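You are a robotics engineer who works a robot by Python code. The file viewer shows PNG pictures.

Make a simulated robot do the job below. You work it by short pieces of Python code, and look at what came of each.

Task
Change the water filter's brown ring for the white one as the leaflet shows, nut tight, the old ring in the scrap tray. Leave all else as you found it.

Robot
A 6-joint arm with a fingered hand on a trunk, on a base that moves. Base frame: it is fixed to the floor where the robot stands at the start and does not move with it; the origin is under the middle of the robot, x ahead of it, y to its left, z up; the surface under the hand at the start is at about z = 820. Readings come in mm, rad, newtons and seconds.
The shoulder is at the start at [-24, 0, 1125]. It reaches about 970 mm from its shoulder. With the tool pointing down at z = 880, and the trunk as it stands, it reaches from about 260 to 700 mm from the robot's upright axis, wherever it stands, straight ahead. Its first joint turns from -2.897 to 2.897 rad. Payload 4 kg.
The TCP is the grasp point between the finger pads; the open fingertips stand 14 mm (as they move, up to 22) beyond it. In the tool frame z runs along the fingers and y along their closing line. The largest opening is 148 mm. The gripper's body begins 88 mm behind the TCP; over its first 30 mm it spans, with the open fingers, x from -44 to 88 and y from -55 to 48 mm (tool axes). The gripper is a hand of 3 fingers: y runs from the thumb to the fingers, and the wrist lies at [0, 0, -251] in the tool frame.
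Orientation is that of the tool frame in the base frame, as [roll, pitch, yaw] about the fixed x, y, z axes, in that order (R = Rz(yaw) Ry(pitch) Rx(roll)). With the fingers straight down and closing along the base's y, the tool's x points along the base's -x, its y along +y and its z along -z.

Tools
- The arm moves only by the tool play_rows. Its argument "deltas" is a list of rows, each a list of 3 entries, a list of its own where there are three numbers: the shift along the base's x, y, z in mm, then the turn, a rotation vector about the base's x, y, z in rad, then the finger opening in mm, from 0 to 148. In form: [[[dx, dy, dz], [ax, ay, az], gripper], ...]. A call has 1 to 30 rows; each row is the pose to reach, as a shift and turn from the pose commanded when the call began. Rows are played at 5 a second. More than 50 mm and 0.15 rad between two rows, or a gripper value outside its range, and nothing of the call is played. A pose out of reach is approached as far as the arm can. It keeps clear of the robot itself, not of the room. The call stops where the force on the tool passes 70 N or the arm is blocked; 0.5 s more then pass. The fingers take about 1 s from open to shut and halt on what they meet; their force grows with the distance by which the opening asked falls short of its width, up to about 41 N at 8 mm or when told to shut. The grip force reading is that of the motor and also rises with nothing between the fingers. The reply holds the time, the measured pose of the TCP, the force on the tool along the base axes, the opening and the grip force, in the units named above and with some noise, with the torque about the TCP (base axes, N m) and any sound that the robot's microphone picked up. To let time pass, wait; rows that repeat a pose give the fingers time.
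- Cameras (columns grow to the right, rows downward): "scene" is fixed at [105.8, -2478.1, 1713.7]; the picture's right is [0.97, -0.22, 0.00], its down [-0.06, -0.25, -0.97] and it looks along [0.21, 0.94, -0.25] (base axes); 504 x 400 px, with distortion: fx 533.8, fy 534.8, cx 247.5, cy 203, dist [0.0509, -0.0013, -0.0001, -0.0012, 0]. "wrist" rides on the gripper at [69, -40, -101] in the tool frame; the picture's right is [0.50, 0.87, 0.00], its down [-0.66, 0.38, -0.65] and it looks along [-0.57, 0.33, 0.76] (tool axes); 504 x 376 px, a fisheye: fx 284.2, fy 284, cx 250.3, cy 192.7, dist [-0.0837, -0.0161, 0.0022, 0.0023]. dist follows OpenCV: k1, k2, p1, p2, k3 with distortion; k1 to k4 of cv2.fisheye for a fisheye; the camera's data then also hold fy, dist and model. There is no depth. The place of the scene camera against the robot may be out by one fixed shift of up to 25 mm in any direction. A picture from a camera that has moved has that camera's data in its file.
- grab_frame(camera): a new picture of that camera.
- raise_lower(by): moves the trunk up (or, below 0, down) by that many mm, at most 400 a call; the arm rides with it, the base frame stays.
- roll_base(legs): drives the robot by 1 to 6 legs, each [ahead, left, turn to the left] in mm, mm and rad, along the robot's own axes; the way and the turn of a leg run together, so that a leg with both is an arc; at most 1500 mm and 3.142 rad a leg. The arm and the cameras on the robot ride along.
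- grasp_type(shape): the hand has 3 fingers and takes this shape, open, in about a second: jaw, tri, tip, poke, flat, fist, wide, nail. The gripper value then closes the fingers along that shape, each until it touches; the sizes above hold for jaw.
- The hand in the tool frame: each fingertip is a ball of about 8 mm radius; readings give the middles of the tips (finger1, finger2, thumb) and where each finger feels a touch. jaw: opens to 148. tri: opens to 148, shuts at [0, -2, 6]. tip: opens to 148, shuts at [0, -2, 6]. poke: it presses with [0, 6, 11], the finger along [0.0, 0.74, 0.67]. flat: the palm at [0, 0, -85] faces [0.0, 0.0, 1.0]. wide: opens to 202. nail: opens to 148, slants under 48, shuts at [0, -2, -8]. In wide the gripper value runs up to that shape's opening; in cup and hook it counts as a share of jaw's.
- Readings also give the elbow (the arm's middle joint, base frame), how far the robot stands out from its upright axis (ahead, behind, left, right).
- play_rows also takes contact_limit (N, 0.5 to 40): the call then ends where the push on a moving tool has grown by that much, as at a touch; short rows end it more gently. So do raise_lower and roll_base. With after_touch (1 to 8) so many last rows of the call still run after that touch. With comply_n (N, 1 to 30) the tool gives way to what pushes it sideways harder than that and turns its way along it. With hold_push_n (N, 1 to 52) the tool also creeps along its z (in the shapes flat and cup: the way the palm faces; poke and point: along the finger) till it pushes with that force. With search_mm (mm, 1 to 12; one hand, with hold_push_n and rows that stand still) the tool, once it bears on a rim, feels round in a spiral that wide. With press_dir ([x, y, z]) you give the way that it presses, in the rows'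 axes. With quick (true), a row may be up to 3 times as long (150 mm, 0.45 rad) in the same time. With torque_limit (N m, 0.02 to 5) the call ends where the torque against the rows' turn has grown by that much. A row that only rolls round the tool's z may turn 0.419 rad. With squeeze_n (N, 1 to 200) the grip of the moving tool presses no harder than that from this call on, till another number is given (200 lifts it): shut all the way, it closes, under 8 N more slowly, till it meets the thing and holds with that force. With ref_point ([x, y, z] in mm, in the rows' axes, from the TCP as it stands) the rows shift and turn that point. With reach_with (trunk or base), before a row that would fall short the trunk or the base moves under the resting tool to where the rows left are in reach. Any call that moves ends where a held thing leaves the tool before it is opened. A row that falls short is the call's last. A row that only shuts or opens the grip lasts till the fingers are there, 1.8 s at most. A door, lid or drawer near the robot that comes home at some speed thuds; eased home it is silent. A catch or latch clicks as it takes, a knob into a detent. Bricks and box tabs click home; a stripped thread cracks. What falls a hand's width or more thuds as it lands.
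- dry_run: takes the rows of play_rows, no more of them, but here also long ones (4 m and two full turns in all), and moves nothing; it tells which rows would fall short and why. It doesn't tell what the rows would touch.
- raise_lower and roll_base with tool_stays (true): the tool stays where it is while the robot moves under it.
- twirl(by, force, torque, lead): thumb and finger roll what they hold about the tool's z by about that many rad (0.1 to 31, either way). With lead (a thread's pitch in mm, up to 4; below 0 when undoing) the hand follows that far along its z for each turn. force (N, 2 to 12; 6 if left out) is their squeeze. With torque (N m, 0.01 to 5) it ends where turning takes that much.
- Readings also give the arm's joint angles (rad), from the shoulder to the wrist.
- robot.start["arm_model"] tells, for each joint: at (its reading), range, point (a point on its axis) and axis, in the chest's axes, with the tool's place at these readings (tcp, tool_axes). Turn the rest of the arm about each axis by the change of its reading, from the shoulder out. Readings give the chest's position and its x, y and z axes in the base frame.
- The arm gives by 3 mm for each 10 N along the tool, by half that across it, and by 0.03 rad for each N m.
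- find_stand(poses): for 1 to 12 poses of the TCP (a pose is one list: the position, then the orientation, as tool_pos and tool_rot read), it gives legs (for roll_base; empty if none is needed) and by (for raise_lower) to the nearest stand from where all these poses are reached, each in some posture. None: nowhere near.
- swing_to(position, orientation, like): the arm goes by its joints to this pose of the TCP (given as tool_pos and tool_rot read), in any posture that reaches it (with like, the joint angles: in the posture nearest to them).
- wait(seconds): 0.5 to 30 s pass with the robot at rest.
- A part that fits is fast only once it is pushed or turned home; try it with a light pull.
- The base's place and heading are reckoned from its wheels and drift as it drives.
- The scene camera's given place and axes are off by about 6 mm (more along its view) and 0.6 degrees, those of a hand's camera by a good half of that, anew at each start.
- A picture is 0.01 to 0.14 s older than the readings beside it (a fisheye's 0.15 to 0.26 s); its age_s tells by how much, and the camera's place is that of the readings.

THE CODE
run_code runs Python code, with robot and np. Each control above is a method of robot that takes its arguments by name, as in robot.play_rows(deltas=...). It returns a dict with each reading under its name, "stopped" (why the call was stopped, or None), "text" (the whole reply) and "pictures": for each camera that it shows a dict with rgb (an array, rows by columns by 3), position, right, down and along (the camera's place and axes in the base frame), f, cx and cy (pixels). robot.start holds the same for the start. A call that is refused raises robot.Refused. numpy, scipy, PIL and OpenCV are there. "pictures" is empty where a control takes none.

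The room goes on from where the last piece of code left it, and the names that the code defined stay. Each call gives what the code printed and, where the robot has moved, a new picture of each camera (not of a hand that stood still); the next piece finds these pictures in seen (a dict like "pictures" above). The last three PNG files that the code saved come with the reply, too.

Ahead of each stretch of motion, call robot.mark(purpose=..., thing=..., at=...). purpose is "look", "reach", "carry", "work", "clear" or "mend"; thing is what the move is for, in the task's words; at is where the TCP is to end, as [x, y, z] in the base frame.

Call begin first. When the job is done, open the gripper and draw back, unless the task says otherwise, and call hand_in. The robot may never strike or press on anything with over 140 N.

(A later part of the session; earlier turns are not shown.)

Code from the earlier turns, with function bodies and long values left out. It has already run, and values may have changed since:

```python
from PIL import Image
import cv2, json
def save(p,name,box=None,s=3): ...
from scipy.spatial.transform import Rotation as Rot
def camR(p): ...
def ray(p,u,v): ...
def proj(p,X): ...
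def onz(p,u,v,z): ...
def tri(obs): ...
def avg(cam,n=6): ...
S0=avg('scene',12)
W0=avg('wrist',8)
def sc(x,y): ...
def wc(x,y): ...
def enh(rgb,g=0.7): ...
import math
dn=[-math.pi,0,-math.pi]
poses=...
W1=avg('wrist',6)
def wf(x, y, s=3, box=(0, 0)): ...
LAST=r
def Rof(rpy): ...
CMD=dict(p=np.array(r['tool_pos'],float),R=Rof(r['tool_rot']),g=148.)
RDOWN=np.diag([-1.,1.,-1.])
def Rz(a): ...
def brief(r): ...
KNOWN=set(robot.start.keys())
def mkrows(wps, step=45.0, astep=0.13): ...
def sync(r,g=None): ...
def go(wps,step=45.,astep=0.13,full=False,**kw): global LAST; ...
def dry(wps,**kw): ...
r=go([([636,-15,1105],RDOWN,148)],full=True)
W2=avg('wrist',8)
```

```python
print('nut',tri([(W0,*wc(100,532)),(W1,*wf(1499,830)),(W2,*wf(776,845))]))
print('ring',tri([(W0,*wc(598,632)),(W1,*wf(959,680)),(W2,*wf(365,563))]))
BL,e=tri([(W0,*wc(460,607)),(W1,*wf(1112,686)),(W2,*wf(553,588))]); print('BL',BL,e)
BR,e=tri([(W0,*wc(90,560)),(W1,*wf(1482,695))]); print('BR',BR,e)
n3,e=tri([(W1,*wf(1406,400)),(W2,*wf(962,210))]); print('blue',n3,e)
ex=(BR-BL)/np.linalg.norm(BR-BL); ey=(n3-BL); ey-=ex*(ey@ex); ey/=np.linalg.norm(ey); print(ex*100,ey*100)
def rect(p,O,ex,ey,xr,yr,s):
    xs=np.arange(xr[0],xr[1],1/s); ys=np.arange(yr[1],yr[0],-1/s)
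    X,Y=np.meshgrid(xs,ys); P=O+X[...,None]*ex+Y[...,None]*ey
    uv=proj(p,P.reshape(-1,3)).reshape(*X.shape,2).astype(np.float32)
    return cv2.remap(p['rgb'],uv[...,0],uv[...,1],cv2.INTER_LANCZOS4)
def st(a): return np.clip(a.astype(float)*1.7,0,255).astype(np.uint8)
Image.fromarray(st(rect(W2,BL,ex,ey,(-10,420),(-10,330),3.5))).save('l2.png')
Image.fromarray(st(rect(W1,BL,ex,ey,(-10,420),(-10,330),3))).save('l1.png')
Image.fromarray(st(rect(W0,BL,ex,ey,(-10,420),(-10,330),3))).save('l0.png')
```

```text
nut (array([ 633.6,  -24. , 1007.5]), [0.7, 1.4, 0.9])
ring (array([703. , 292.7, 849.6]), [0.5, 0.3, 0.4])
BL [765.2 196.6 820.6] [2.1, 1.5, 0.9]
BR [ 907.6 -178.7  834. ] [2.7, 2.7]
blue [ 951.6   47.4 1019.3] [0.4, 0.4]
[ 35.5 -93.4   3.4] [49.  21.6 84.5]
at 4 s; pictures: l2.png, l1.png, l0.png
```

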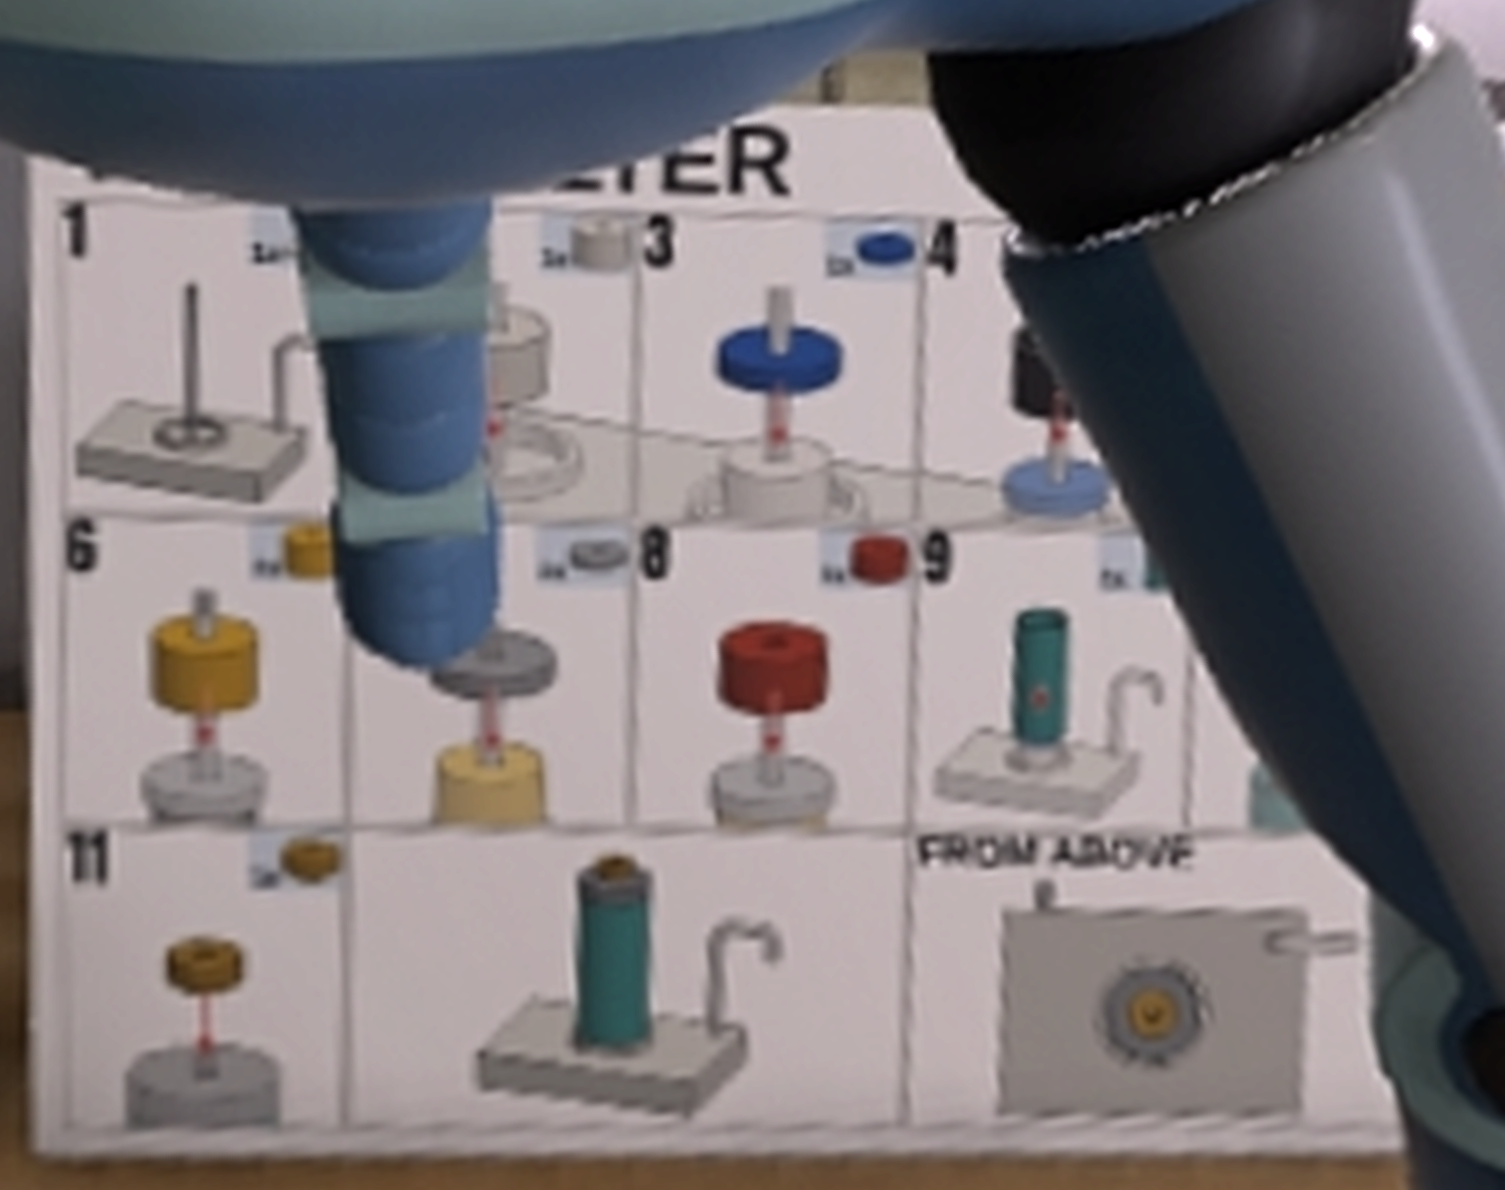

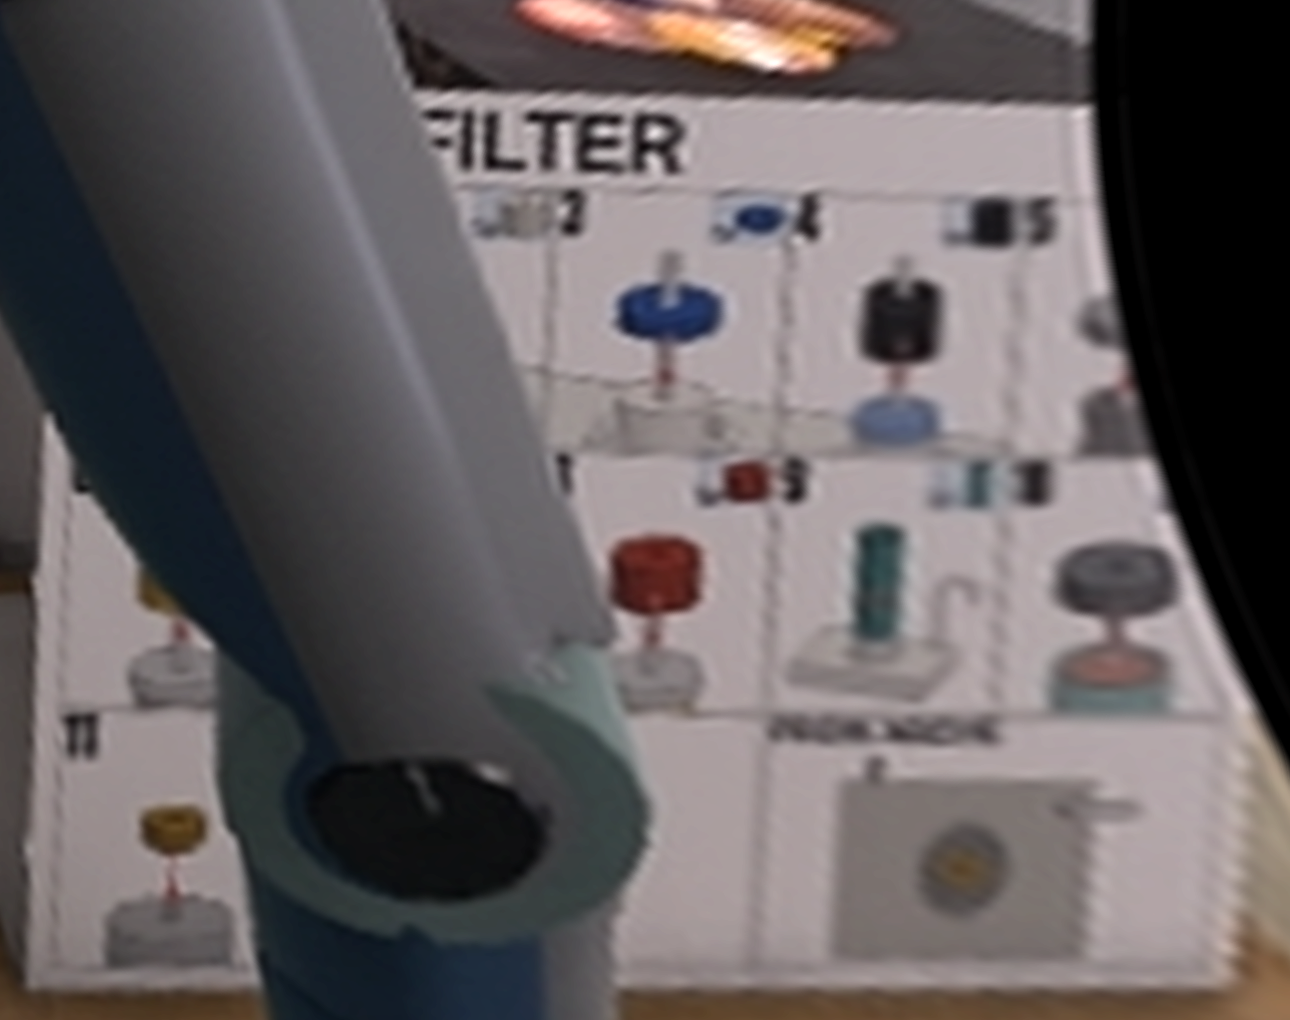

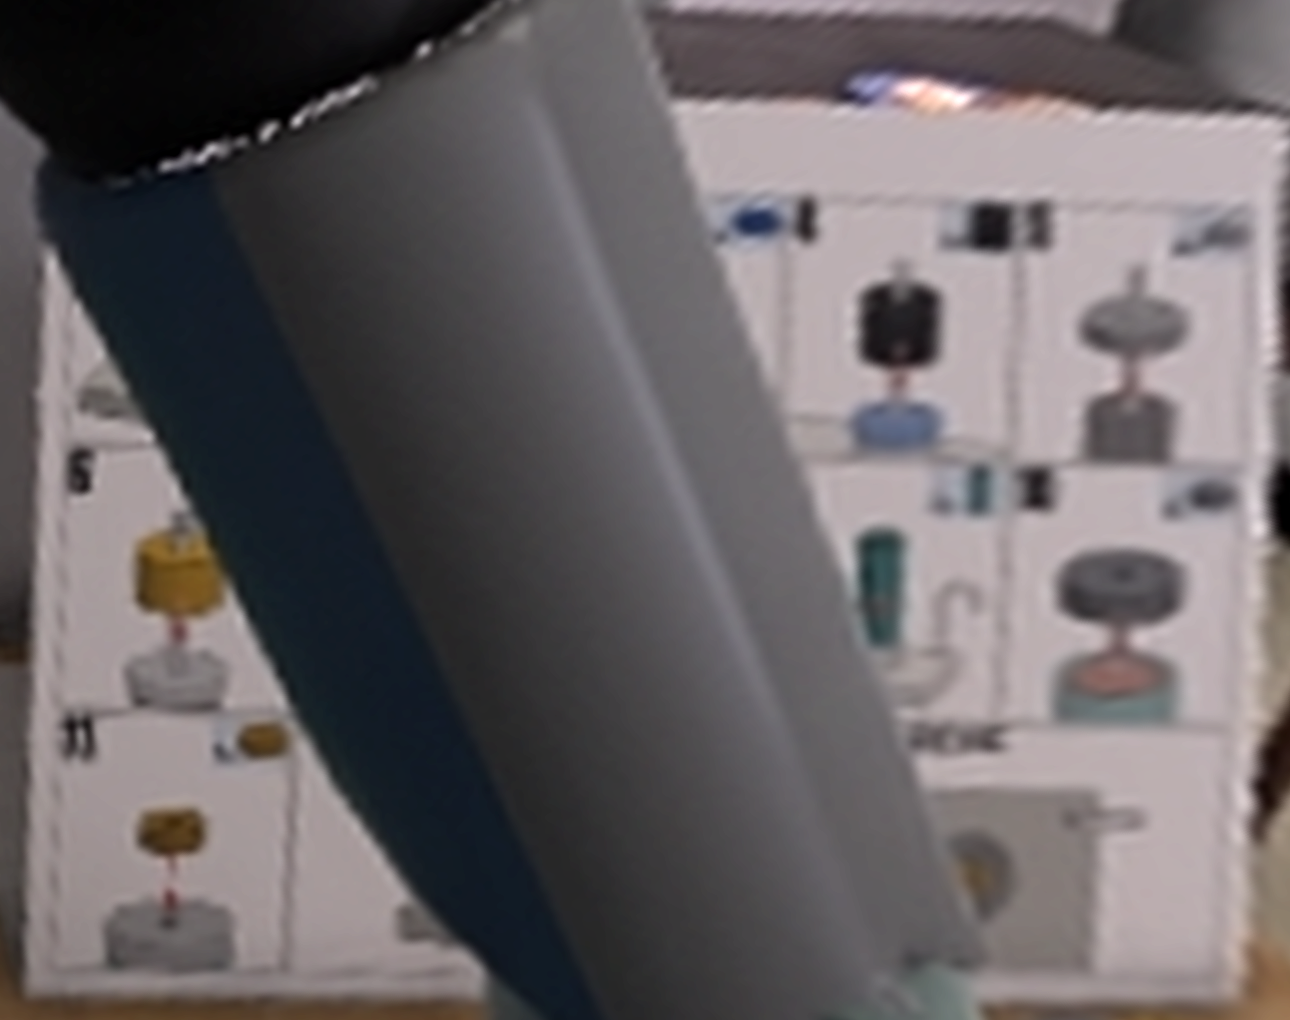

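```python
def circ(c,r,z,n=90):
    a=np.linspace(0,2*np.pi,n); return np.stack([c[0]+r*np.cos(a),c[1]+r*np.sin(a),np.full(n,z)],1)
def view(p,name,center=None,half=60,s=8,curves=(),pts=(),gain=1.5,flip=True,grid=False):
    # enlarged crop round a 3D point or a pixel; returns mapping from crop coords to raw pixels
    uv=proj(p,center)[0] if len(center)==3 else np.array(center,float)
    hx,hy=(half,half) if np.isscalar(half) else half
    sg=-1 if (flip and p['model']=='fisheye') else 1
    X,Y=np.meshgrid(np.arange(int(2*hx*s)),np.arange(int(2*hy*s)))
    f=lambda x,y:(uv[0]+sg*(x/s-hx),uv[1]+sg*(y/s-hy))
    U,V=f(X,Y)
    im=cv2.remap(p['rgb'],U.astype(np.float32),V.astype(np.float32),cv2.INTER_CUBIC)
    im=np.clip(255*(np.clip(im*gain,0,255)/255.)**0.8,0,255).astype(np.uint8).copy()
    inv=lambda q:np.stack([(sg*(q[:,0]-uv[0])+hx)*s,(sg*(q[:,1]-uv[1])+hy)*s],1)
    for c in curves:
        cv2.polylines(im,[np.round(inv(proj(p,c))*16).astype(np.int32)],False,(255,0,255),1,cv2.LINE_AA,4)
    for q in pts:
        x,y=inv(proj(p,q))[0]; cv2.drawMarker(im,(int(round(x)),int(round(y))),(0,255,0),cv2.MARKER_CROSS,14,1)
    Image.fromarray(im).save(name); return f
C=[633.6,-24]
f2=view(W2,'a.png',[633.6,-24,960],(90,70),7,curves=[circ(C,14.5,1007.5),circ(C,27,996),circ(C,25,855),circ(C,32,855)],pts=[[633.6,-24,1007.5]])
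f3=view(W2,'b.png',[703,292.7,838],30,14,curves=[circ([703,292.7],20,849.6),circ([703,292.7],20,822)])
# hand geometry in tool frame
PT=dict(W2); PT['position']=np.array([69,-40,-101.]); Rt=Rof(LAST['tool_rot']); tp=np.array(LAST['tool_pos'])
PT['position']=Rt.T@(W2['position']-tp)
for k in('right','down','along'): PT[k]=Rt.T@W2[k]
print(PT['position'],PT['right']*100,PT['down']*100,PT['along']*100)
def onplane(p,u,v,n,d0=0):
    o,d=ray(p,u,v); n=np.array(n,float); return o+d*(d0-o@n)/(d@n)
n1=[-0.5,0.866,0]
for nm,(x,y) in dict(ball=(335,115),corner=(320,40),prox=(310,180),mid=(208,615),dist=(257,792),tip=(287,830)).items():
    X=onplane(PT,*wf(x,y),n1); print(nm,X,np.hypot(X[0],X[1]))
f4=view(PT,'c.png',(250,188),(252,188),3,pts=LAST['fingertips'],curves=[circ([0,0],30,-88),circ([0,0],44,-88)])
S2=avg('scene',10)
view(S2,'d.png',[635,-18,1130],(45,60),10)
```

```text
[  68.5  -40.4 -100. ] [50.1 86.5 -0.1] [-65.5  37.9 -65.4] [-56.6  32.8  75.6]
ball [ 33.3  19.3 -83.4] 38.50758669103802
corner [ 33.5  19.3 -90.9] 38.697146124817074
prox [ 36.2  20.9 -78.4] 41.77854628092154
mid [ 60.8  35.1 -37.4] 70.24839307497479
dist [71.9 41.5 -2.3] 83.05482992323418
tip [73.3 42.3 10.3] 84.602542450479
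at 4 s; pictures: b.png, c.png, d.png
```

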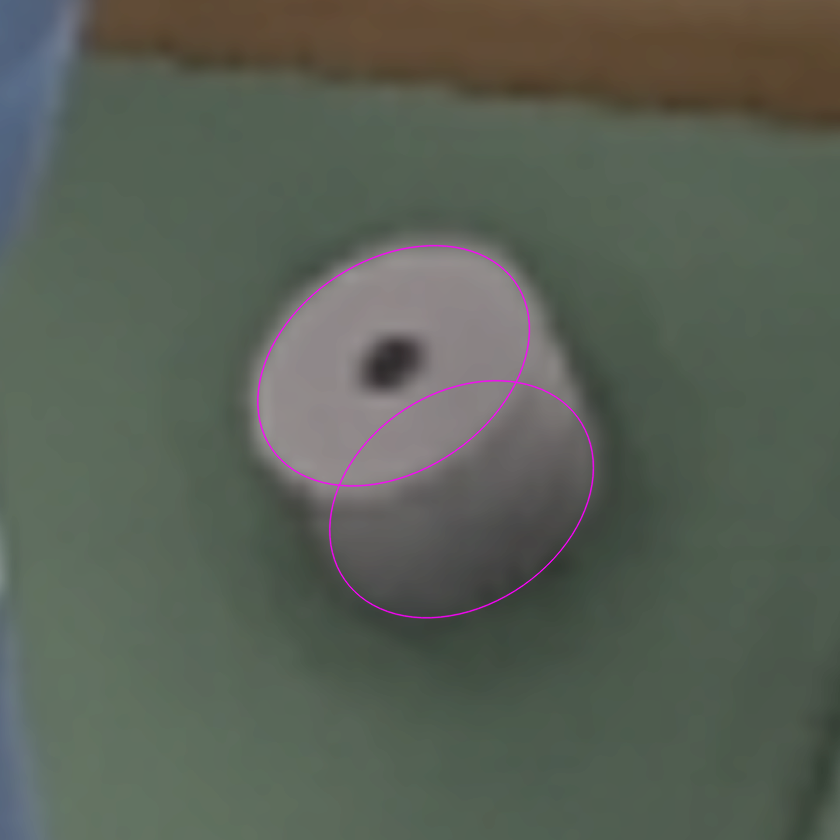

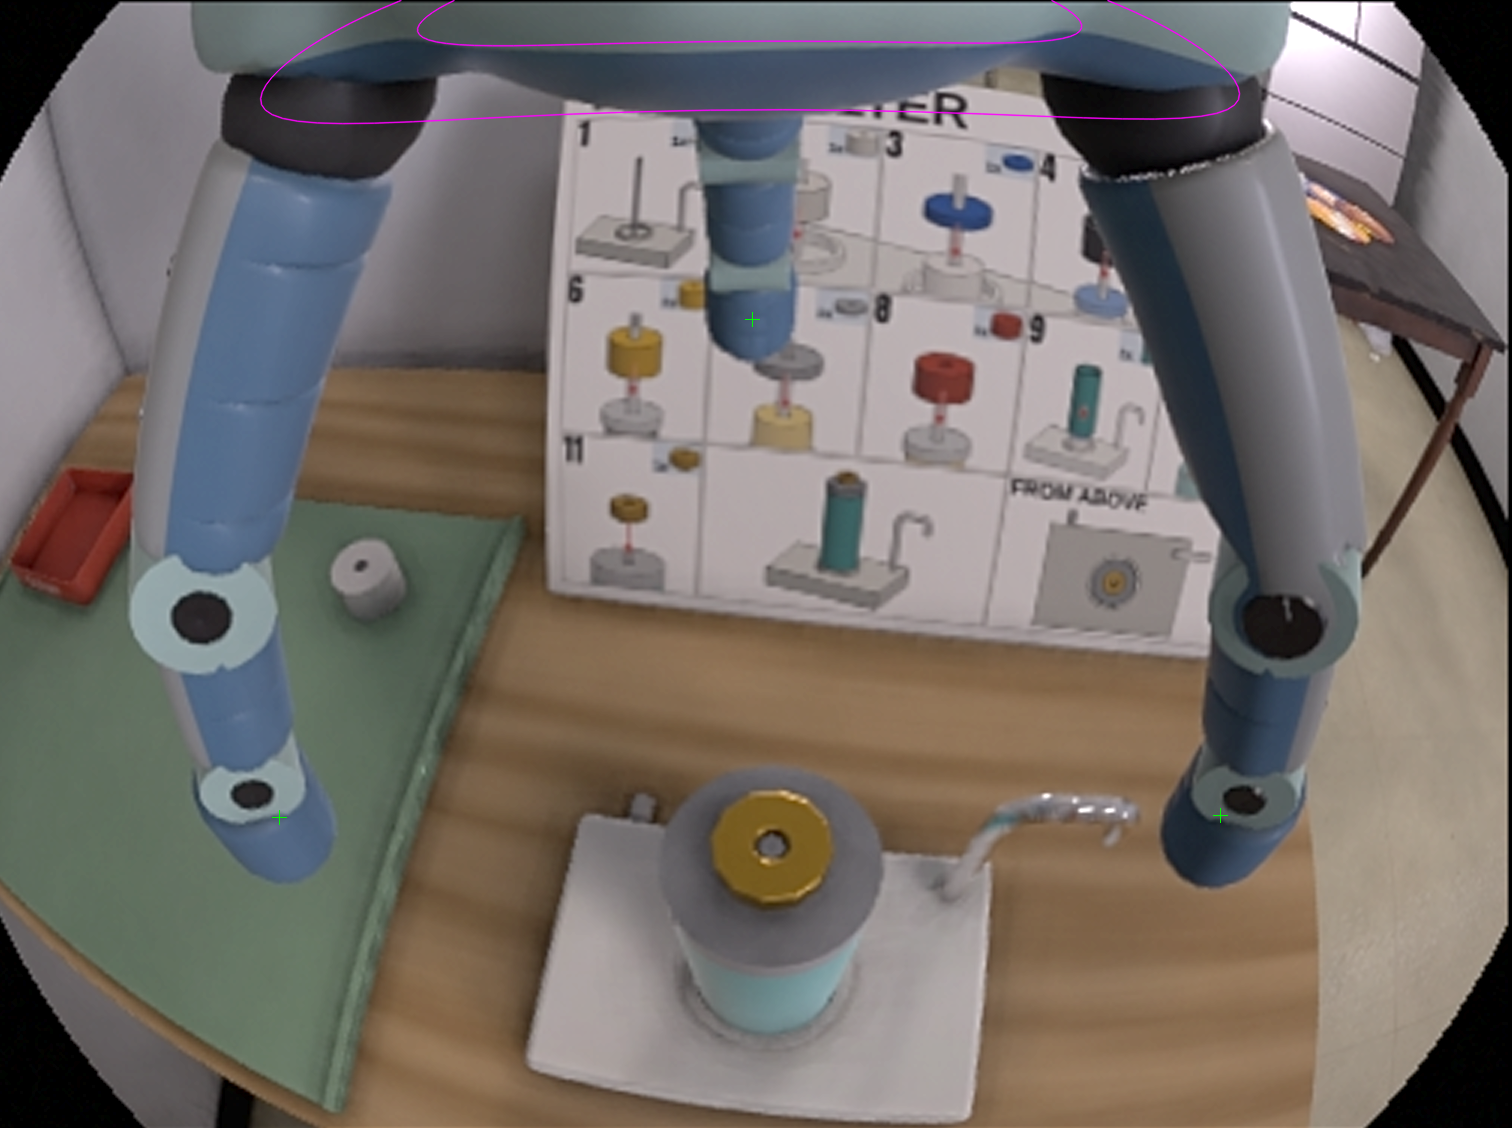

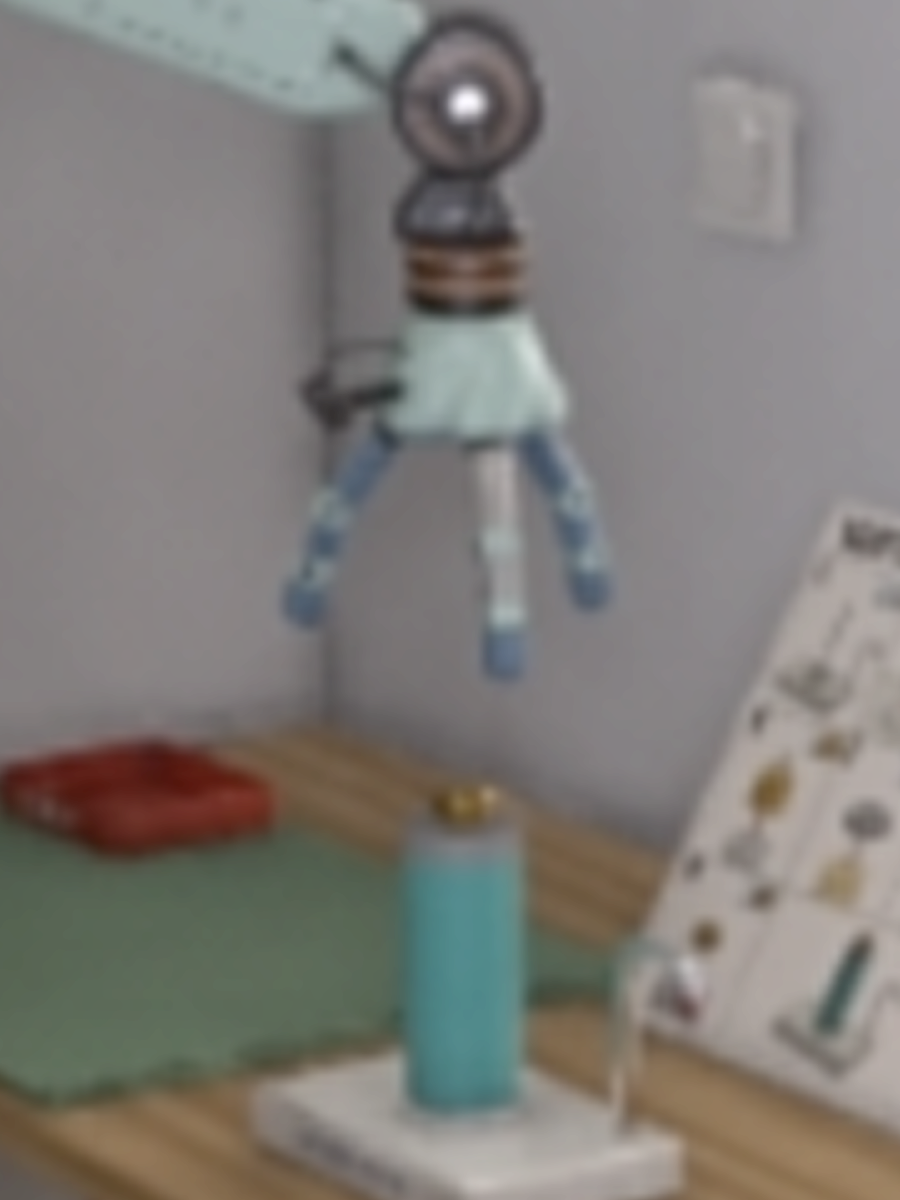

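View /workdir/runs/start0/a.png

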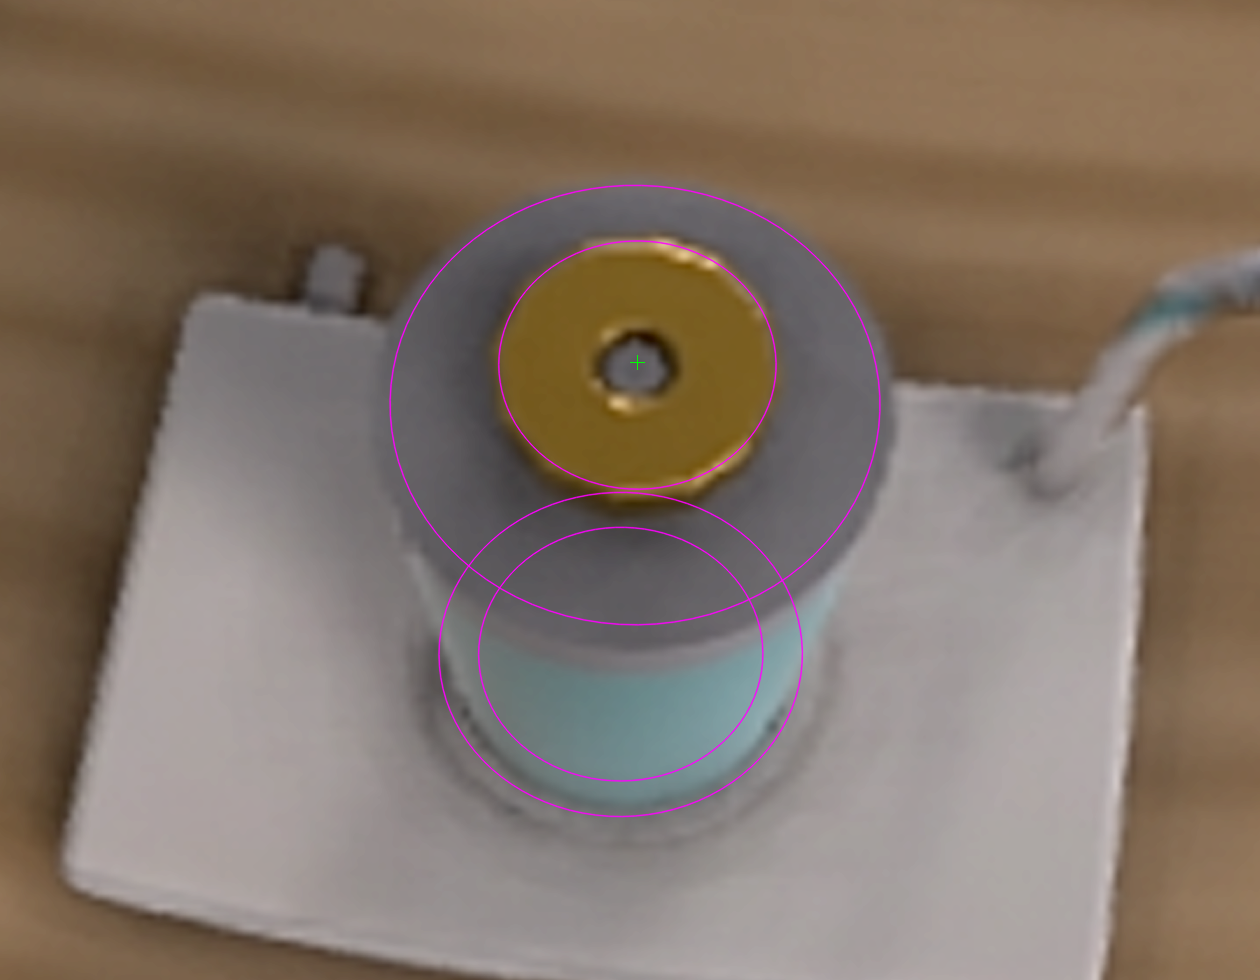

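```python
robot.mark(purpose="reach",thing="nut",at=[633.6,-24,1016])
r=robot.grasp_type(shape='tip'); brief(r)
r=go([([633.6,-24,1040],RDOWN,46)],step=22)
W3=avg('wrist',6)
def toolcam(p,r):
    q=dict(p); Rt=Rof(r['tool_rot']); tp=np.array(r['tool_pos'])
    q['position']=Rt.T@(p['position']-tp)
    for k in('right','down','along'): q[k]=Rt.T@p[k]
    return q
def tipsw(r): return np.array(r['fingertips'])@Rof(r['tool_rot']).T+np.array(r['tool_pos'])
print(tipsw(r))
f=view(W3,'a.png',[633.6,-24,1007],(100,80),6,curves=[circ(C,15,1007.5),circ(C,29,994)],pts=[[633.6,-24,1007.5]]+list(tipsw(r)))
```

```text
stop: None | t 5.0 pos [635.7, -17.3, 1102.2] rot [-3.138, 0.002, -3.139] F [0.0, 0.1, 0.6] M [0.02, 0.03, 0.01] open 147.9 gf 0.0
   tips [[71.7, 41.3, 6.0], [-70.7, 41.2, 6.7], [-0.2, -81.6, 6.0]] {}
stop: None | t 6.0 pos [631.2, -24.2, 1039.3] rot [-3.138, 0.002, -3.139] F [0.0, -0.3, -0.4] M [0.02, -0.02, 0.01] open 102.7 gf 0.0
   tips [[47.2, 26.6, 6.2], [-46.2, 27.9, 6.5], [-0.5, -61.7, 6.3]] {"joints allow a turn about the tool's z of": [4.712, -1.222]}
[[ 583.9    2.3 1032.9]
 [ 677.3    3.8 1032.8]
 [ 631.9  -85.9 1033.2]]
at 7 s; pictures: scene, wrist, a.png
```

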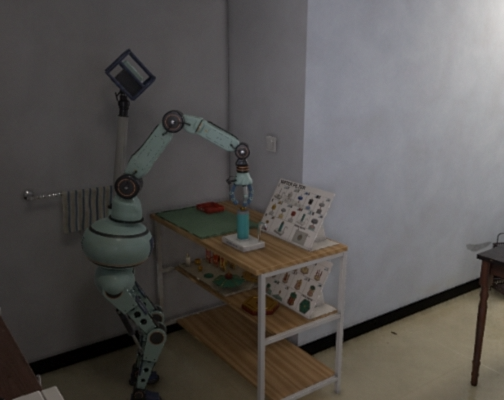

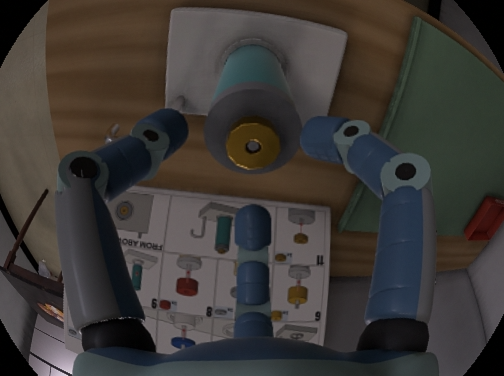

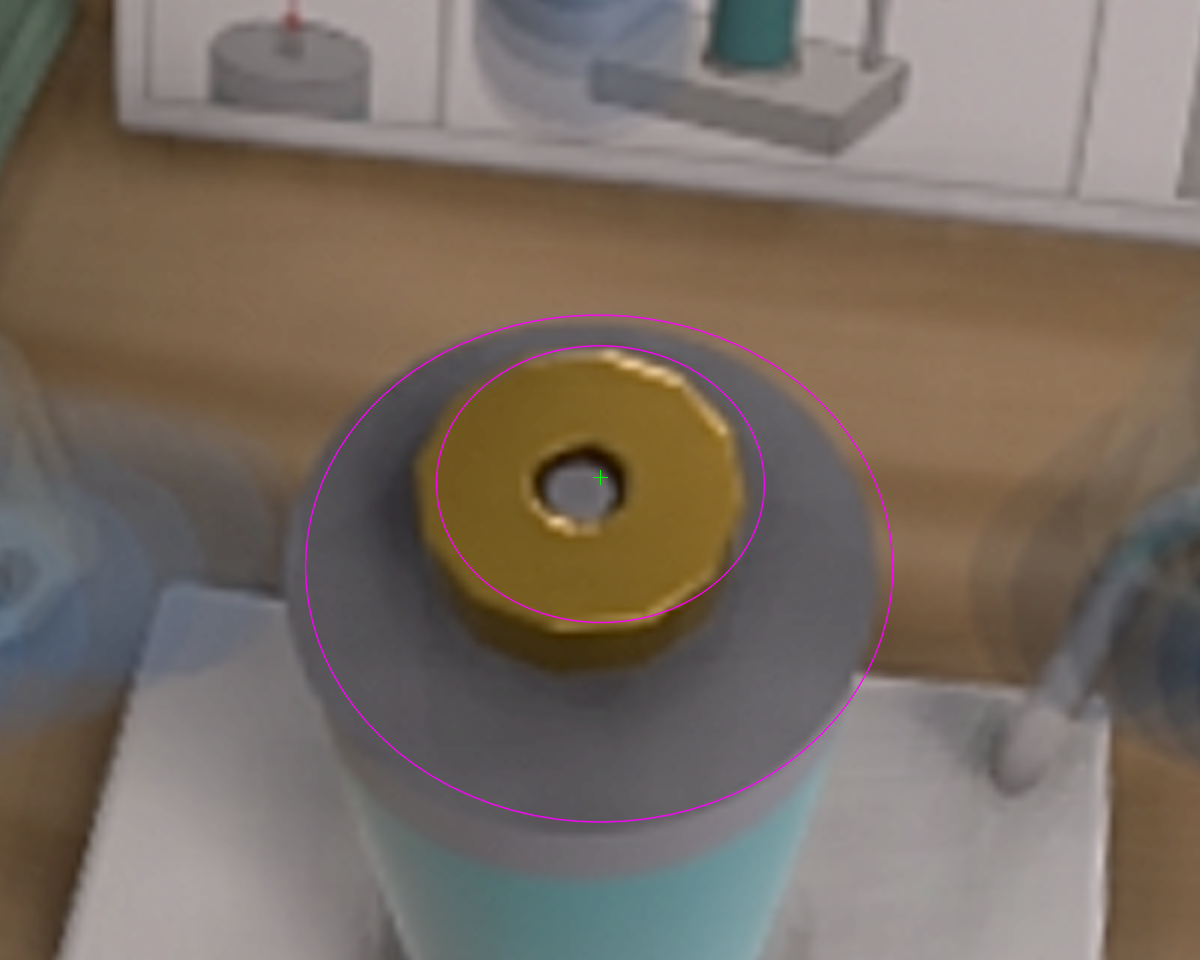

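```python
def state():
    return robot.grab_frame(camera='wrist')
r=state(); print(r['text'])
for i in range(4):
    r=state(); print(r.get('time_s'),r.get('tool_pos'),r.get('tool_rot'),r['pictures']['wrist']['position'])
W3=avg('wrist',6)
f=view(W3,'a.png',[633.6,-24,1007],(100,80),6,curves=[circ(C,15,1007.5),circ(C,29,994)],pts=[[633.6,-24,1007.5]]+list(tipsw(r)))
```

```text
taken
None None None [ 561.9  -64.1 1140. ]
None None None [ 561.9  -64.1 1140. ]
None None None [ 561.9  -64.1 1140. ]
None None None [ 561.9  -64.1 1140. ]
Traceback (most recent call last):
  File "code9", line 8, in <module>
    f=view(W3,'a.png',[633.6,-24,1007],(100,80),6,curves=[circ(C,15,1007.5),circ(C,29,994)],pts=[[633.6,-24,1007.5]]+list(tipsw(r)))
                                                                                                                          ~~~~~^^^
  File "code8", line 11, in tipsw
    def tipsw(r): return np.array(r['fingertips'])@Rof(r['tool_rot']).T+np.array(r['tool_pos'])
                                  ~^^^^^^^^^^^^^^
KeyError: 'fingertips'
at 7 s; pictures: none, as the robot has not moved
```

```python
np.set_printoptions(precision=2,suppress=True)
for nm,p,rr in [('0',W0,robot.start),('0s',robot.start['pictures']['wrist'],robot.start),('3',W3,LAST),('3r',LAST['pictures']['wrist'],LAST)]:
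    q=toolcam(p,rr); print(nm,p['position'],q['position'],q['right']*100,q['down']*100,q['along']*100)
f=view(W3,'a.png',[633.6,-24,1007],(100,80),6,curves=[circ(C,15,1007.5),circ(C,29,994)],pts=[[633.6,-24,1007.5]])
o3=(W3,*f(580,488)); o2=(W2,*f2(636,368))
print(tri([o2,o3])); print(tri([(W0,*wc(100,532)),(W1,*wf(1499,830)),o2,o3]))
for z in(1004,1006,1008): print(z,onz(*o2,z),onz(*o3,z))
print({k:v for k,v in LAST['pictures']['wrist'].items() if k!='rgb'})
```

```text
Traceback (most recent call last):
  File "code10", line 3, in <module>
    for nm,p,rr in [('0',W0,robot.start),('0s',robot.start['pictures']['wrist'],robot.start),('3',W3,LAST),('3r',LAST['pictures']['wrist'],LAST)]:
                                                                                                                 ~~~~~~~~~~~~~~~~^^^^^^^^^
KeyError: 'wrist'
at 7 s; pictures: none, as the robot has not moved
```

```python
print(LAST['pictures'].keys())
for nm,p,rr in [('0',W0,robot.start),('0s',robot.start['pictures']['wrist'],robot.start),('3',W3,LAST)]:
    q=toolcam(p,rr); print(nm,p['position'],q['position'],q['right']*100,q['down']*100,q['along']*100)
f=view(W3,'a.png',[633.6,-24,1007],(100,80),6,curves=[circ(C,15,1007.5),circ(C,29,994)],pts=[[633.6,-24,1007.5]])
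o3=(W3,*f(580,488)); o2=(W2,*f2(636,368))
print(tri([o2,o3])); print(tri([(W0,*wc(100,532)),(W1,*wf(1499,830)),o2,o3]))
for z in(1004,1006,1008): print(z,onz(*o2,z),onz(*o3,z))
print(LAST['text'])
```

```text
dict_keys([])
0 [ 291.1  181.2 1271.3] [ 67.92 -39.32 -99.05] [49.81 86.72  0.11] [-65.6   37.76 -65.34] [-56.69  32.48  75.7 ]
0s [ 291.1  181.2 1271.3] [ 67.92 -39.32 -99.05] [49.81 86.72  0.11] [-65.6   37.76 -65.34] [-56.69  32.48  75.7 ]
3 [ 561.9  -64.1 1140. ] [  69.2   -40.08 -100.7 ] [49.82 86.7   0.07] [-65.62  37.76 -65.34] [-56.67  32.51  75.7 ]
(array([ 632.83,  -23.31, 1006.3 ]), [0.9, 0.9])
(array([ 632.84,  -23.51, 1007.93]), [0.5, 1.8, 0.8, 1.4])
1004 [ 634.14  -23.61 1004.  ] [ 633.5   -21.91 1004.  ]
1006 [ 633.46  -23.95 1006.  ] [ 632.44  -22.53 1006.  ]
1008 [ 632.78  -24.3  1008.  ] [ 631.39  -23.16 1008.  ]
time_s: 6.0
tool_pos: [631.2, -24.2, 1039.3]
tool_rot: [-3.138, 0.002, -3.139]
ft_force: [0.0, -0.3, -0.4]
moment: [0.02, -0.02, 0.01]
opening: 102.7
gripper_force: 0.0
shape: tip
fingertips: [[47.2, 26.6, 6.2], [-46.2, 27.9, 6.5], [-0.5, -61.7, 6.3]]
joint angles: [0.209, 0.407, 0.0, 1.552, 0.028, 1.052, -1.803]
elbow: [319.9, 47.0, 1428.5]
joints allow a turn about the tool's z of: [4.712, -1.222]
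trunk travel left (down, up): [-275.0, 42.0]
robot x, y, heading: [127.2, 89.4, -0.01]
stands out: [582.0, 278.0, 330.0, 260.0]
chest position: [69.5, 87.9, 1127.9]
chest axes: [[0.9912, -0.0084, -0.1322], [0.0084, 1.0, 0.0], [0.1322, -0.0012, 0.9912]]
at 7 s; pictures: a.png
```

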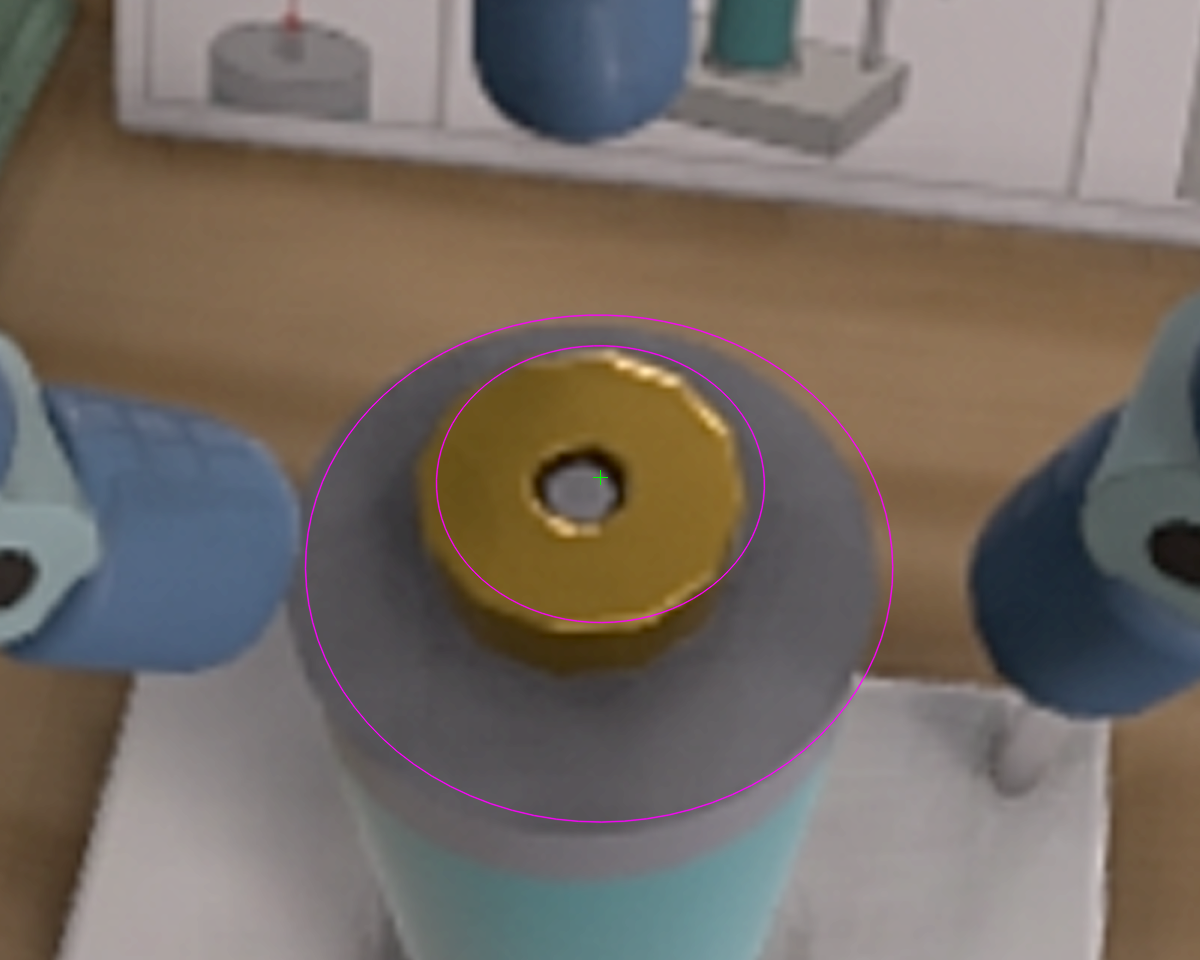

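```python
PT3=toolcam(W3,LAST)
print('f1',onz(PT3,*f(190,535),6),'th',onz(PT3,*f(1085,600),6),'f2',onz(PT3,*f(583,35),6))
# nut height
o,d=ray(W3,*f(575,676)); h=np.array([0.866,0.5,0]); cc=np.array([632.7,-23,0])
for nm,y,rad in [('nut top edge',630,14.6),('nut bottom',676,14.6),('cap top edge',833,28.8),('cap bottom',880,28.8)]:
    o,d=ray(W3,*f(578,y)); t=((cc-o)@h-rad)/(d@h); print(nm,o+d*t)
f=view(W3,'a.png',[633.6,-24,1007],(100,80),6,curves=[circ([632.3,-22.7],15,1006.5),circ([632.3,-22.7],15,993),circ([632.3,-22.7],29,993),circ([632.3,-22.7],29,981)])
```

```text
f1 [31.48 15.76  6.  ] th [  4.   -43.75   6.  ] f2 [-28.45  17.14   6.  ]
nut top edge [ 619.74  -29.75 1005.66]
nut bottom [619.72 -29.72 995.9 ]
cap top edge [607.45 -36.86 990.94]
cap bottom [607.42 -36.81 976.21]
at 7 s; pictures: a.png
```

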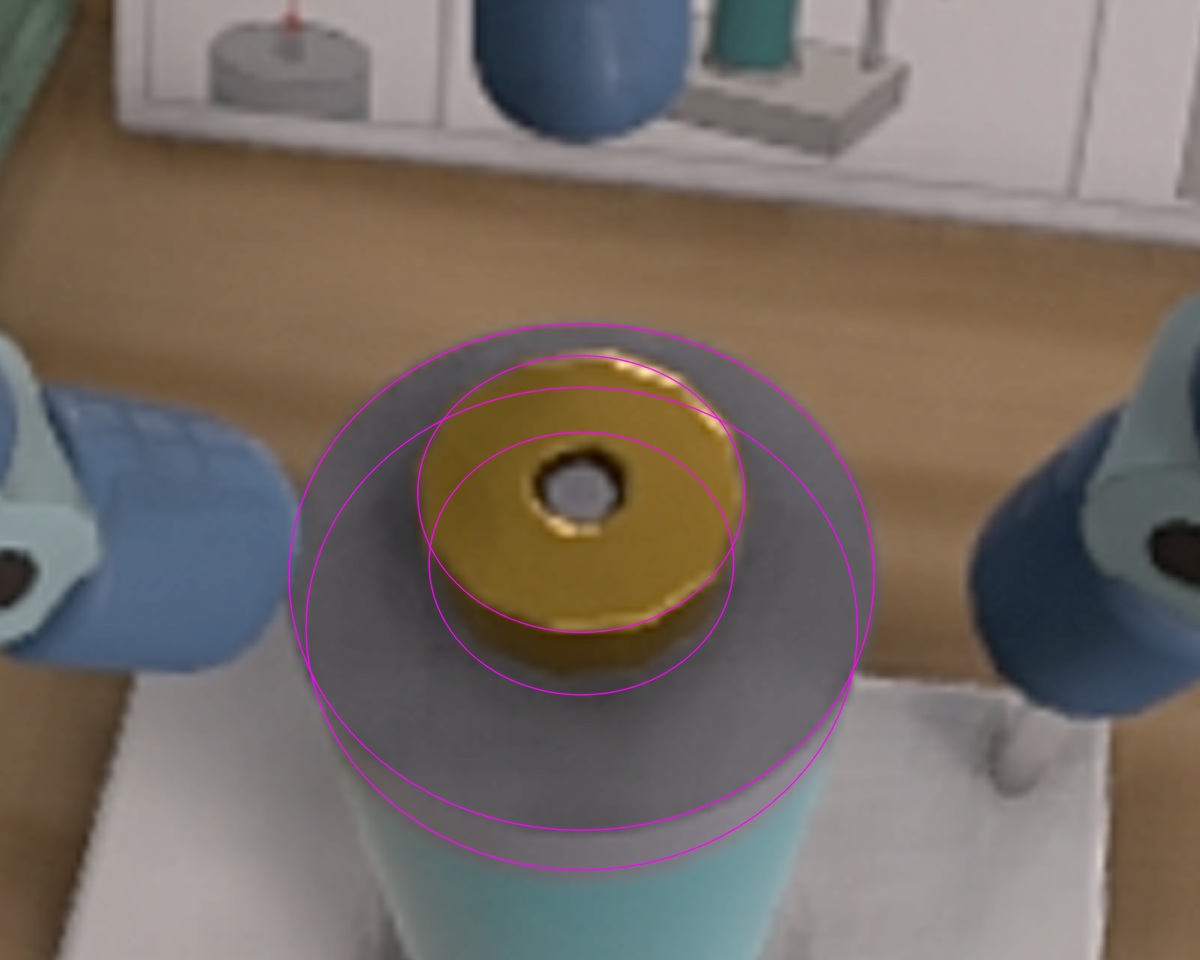

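```python
LOG=[]
MOUNT=dict(p=np.array([68.6,-39.9,-100.0]),R=np.array([PT3['right'],PT3['down'],PT3['along']]).T)
def campose():
    p=robot.grab_frame(camera='wrist')['pictures']['wrist']
    U,_,Vt=np.linalg.svd(camR(p).T); return p,np.array(p['position'],float),U@Vt
def logit(r):
    p,c,Rc=campose(); Rt=Rof(r['tool_rot']); LOG.append((Rc.T@(np.array(r['tool_pos'])-c),Rc.T@Rt)); 
def tool():
    p,c,Rc=campose()
    t=np.mean([l[0] for l in LOG],0); Rm=Rot.from_matrix([l[1] for l in LOG]).mean().as_matrix()
    return c+Rc@t, Rc@Rm
for p,rr in [(W0,robot.start),(W3,LAST)]:
    U,_,Vt=np.linalg.svd(camR(p).T); Rc=U@Vt; LOG.append((Rc.T@(np.array(rr['tool_pos'])-p['position']),Rc.T@Rof(rr['tool_rot'])))
for p,tp_,tr_ in [(W1,[486.5,307.1,1171.7],[3.141,-0.001,3.133]),(W2,[635.1,-17.6,1103.3],[-3.141,0.001,-3.14]),(W2,[635.7,-17.3,1102.2],[-3.138,0.002,-3.139])]:
    U,_,Vt=np.linalg.svd(camR(p).T); Rc=U@Vt; LOG.append((Rc.T@(np.array(tp_)-p['position']),Rc.T@Rof(tr_)))
print(np.array([l[0] for l in LOG]))
def rv(R,R0=RDOWN): return Rot.from_matrix(R@R0.T).as_rotvec()
p,R=tool(); print(p,rv(R)*1000,CMD['p'])
def cc3(t):
    t=np.array(t,float); A=2*(t[1:,:2]-t[0,:2]); b=(t[1:,:2]**2).sum(1)-(t[0,:2]**2).sum(); c=np.linalg.solve(A,b)
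    return np.array([c[0],c[1],t[:,2].mean()]),np.linalg.norm(t[0,:2]-c)
CMD['p']=p; CMD['R']=R
r=go([([632.4,-19,1010.5],RDOWN,46)],step=10,contact_limit=4)
logit(r); p,R=tool(); print(p,rv(R)*1000,cc3(r['fingertips']))
W4=avg('wrist',4)
f=view(W4,'a.png',[633.6,-24,1007],(120,100),5,curves=[circ([632.3,-22.7],15,1006.5),circ([632.3,-22.7],29,994)],pts=list(np.array(r['fingertips'])@R.T+p))
```

```text
[[  0.37  -5.31 126.26]
 [  0.34  -5.26 128.48]
 [  0.39  -4.69 128.19]
 [  0.53  -5.36 127.65]
 [  0.49  -5.57 128.92]]
[ 630.84  -24.31 1039.75] [-4.72 -1.54  1.03] [ 633.6  -24.  1040. ]
stop: stopped in row 3: the force on the tool changed by as much as was asked; the commanded pose now lies on the row's line, as far along as the tool got | t 8.7 pos [634.7, -18.7, 1013.6] rot [3.137, 0.003, -3.14] F [0.3, 1.2, 2.7] M [-0.05, 0.0, -0.03] open 44.7 gf 0.1
   tips [[27.4, 14.5, 5.9], [-26.1, 14.8, 6.0], [0.1, -31.2, 6.2]] {'touch': [None, None, [2.8, -32.9, 15.3]], "joints allow a turn about the tool's z of": [4.712, -1.222], 'stopped in row 3': "the force on the tool changed by as much as was asked; the commanded pose now lies on the row's line, as far along as the tool got"}
[ 634.73  -18.32 1014.23] [ 2.71 -2.03  1.88] (array([ 0.57, -0.47,  6.03]), np.float64(30.72978397194788))
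at 9 s; pictures: scene, wrist, a.png
```

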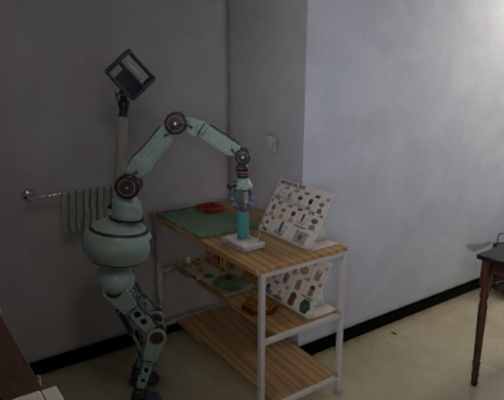

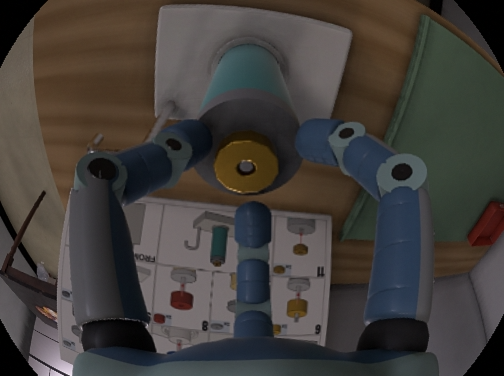

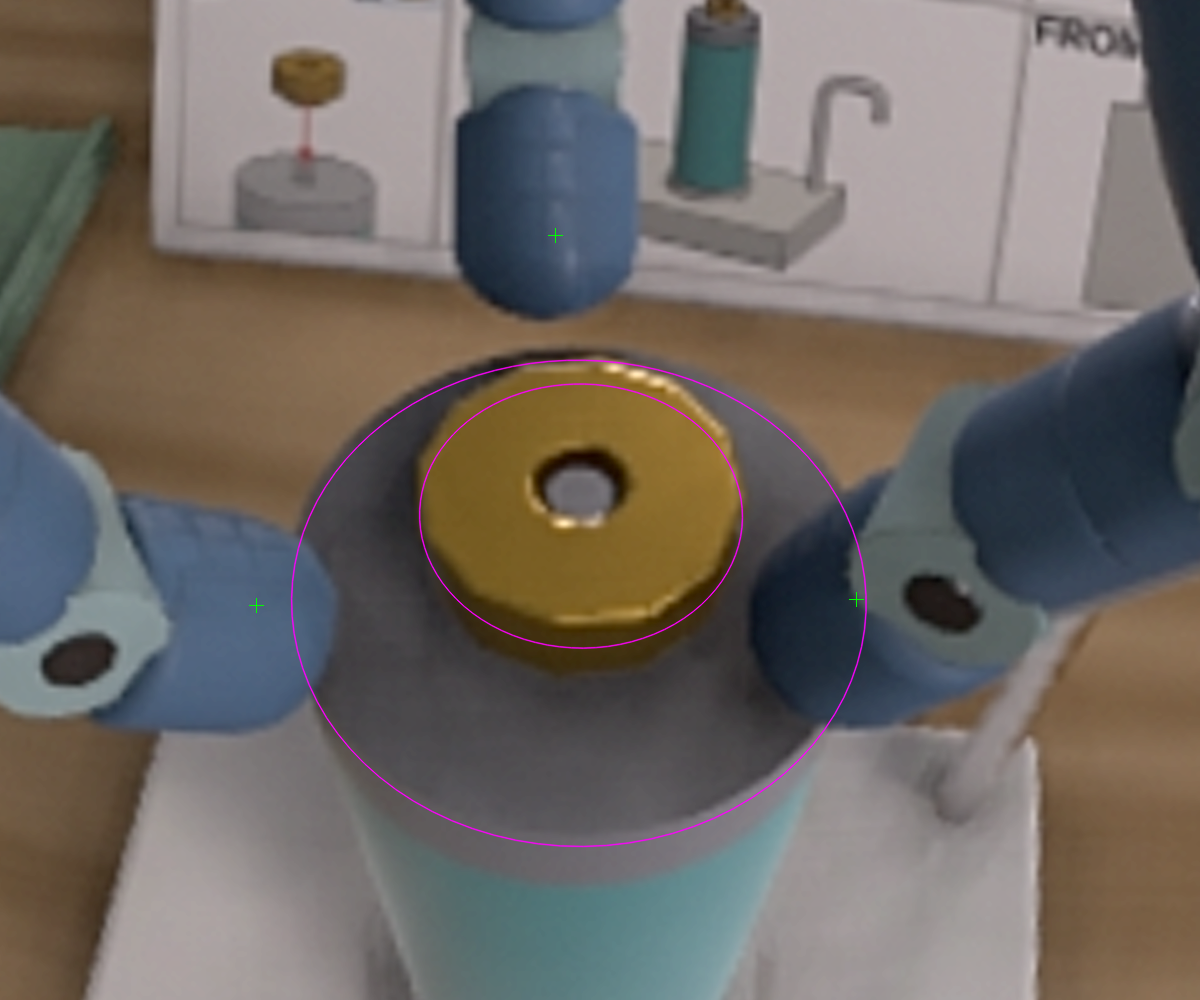

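```python
print(np.array([l[0] for l in LOG]))
o4=(W4,*f(579,487))
for z in(1007,1009,1011,1013): print(z,onz(*o2,z),onz(*o3,z),onz(*o4,z))
print(tri([o2,o3,o4]))
# nut width in the picture -> range
for p,a,b in[(W4,f(417,480),f(745,500))]:
    for z in(1007,1011): print(z,np.linalg.norm(onz(p,*a,z)-onz(p,*b,z)))
print(CMD)
```

```text
[[  0.37  -5.31 126.26]
 [  0.34  -5.26 128.48]
 [  0.39  -4.69 128.19]
 [  0.53  -5.36 127.65]
 [  0.49  -5.57 128.92]
 [  0.04  -5.93 128.3 ]]
1007 [ 633.12  -24.12 1007.  ] [ 631.92  -22.85 1007.  ] [ 633.93  -21.59 1007.  ]
1009 [ 632.45  -24.47 1009.  ] [ 630.86  -23.47 1009.  ] [ 632.66  -22.28 1009.  ]
1011 [ 631.77  -24.82 1011.  ] [ 629.81  -24.09 1011.  ] [ 631.39  -22.97 1011.  ]
1013 [ 631.09  -25.16 1013.  ] [ 628.76  -24.71 1013.  ] [ 630.12  -23.67 1013.  ]
(array([ 630.71,  -24.11, 1011.56]), [1.2, 1.1, 0.9])
1007 30.736896809428103
1011 29.5910665462621
{'p': array([ 634.7,  -18.7, 1013.6]), 'R': array([[-1., -0.,  0.],
       [-0.,  1.,  0.],
       [-0.,  0., -1.]]), 'g': 46}
at 9 s; pictures: none, as the robot has not moved
```

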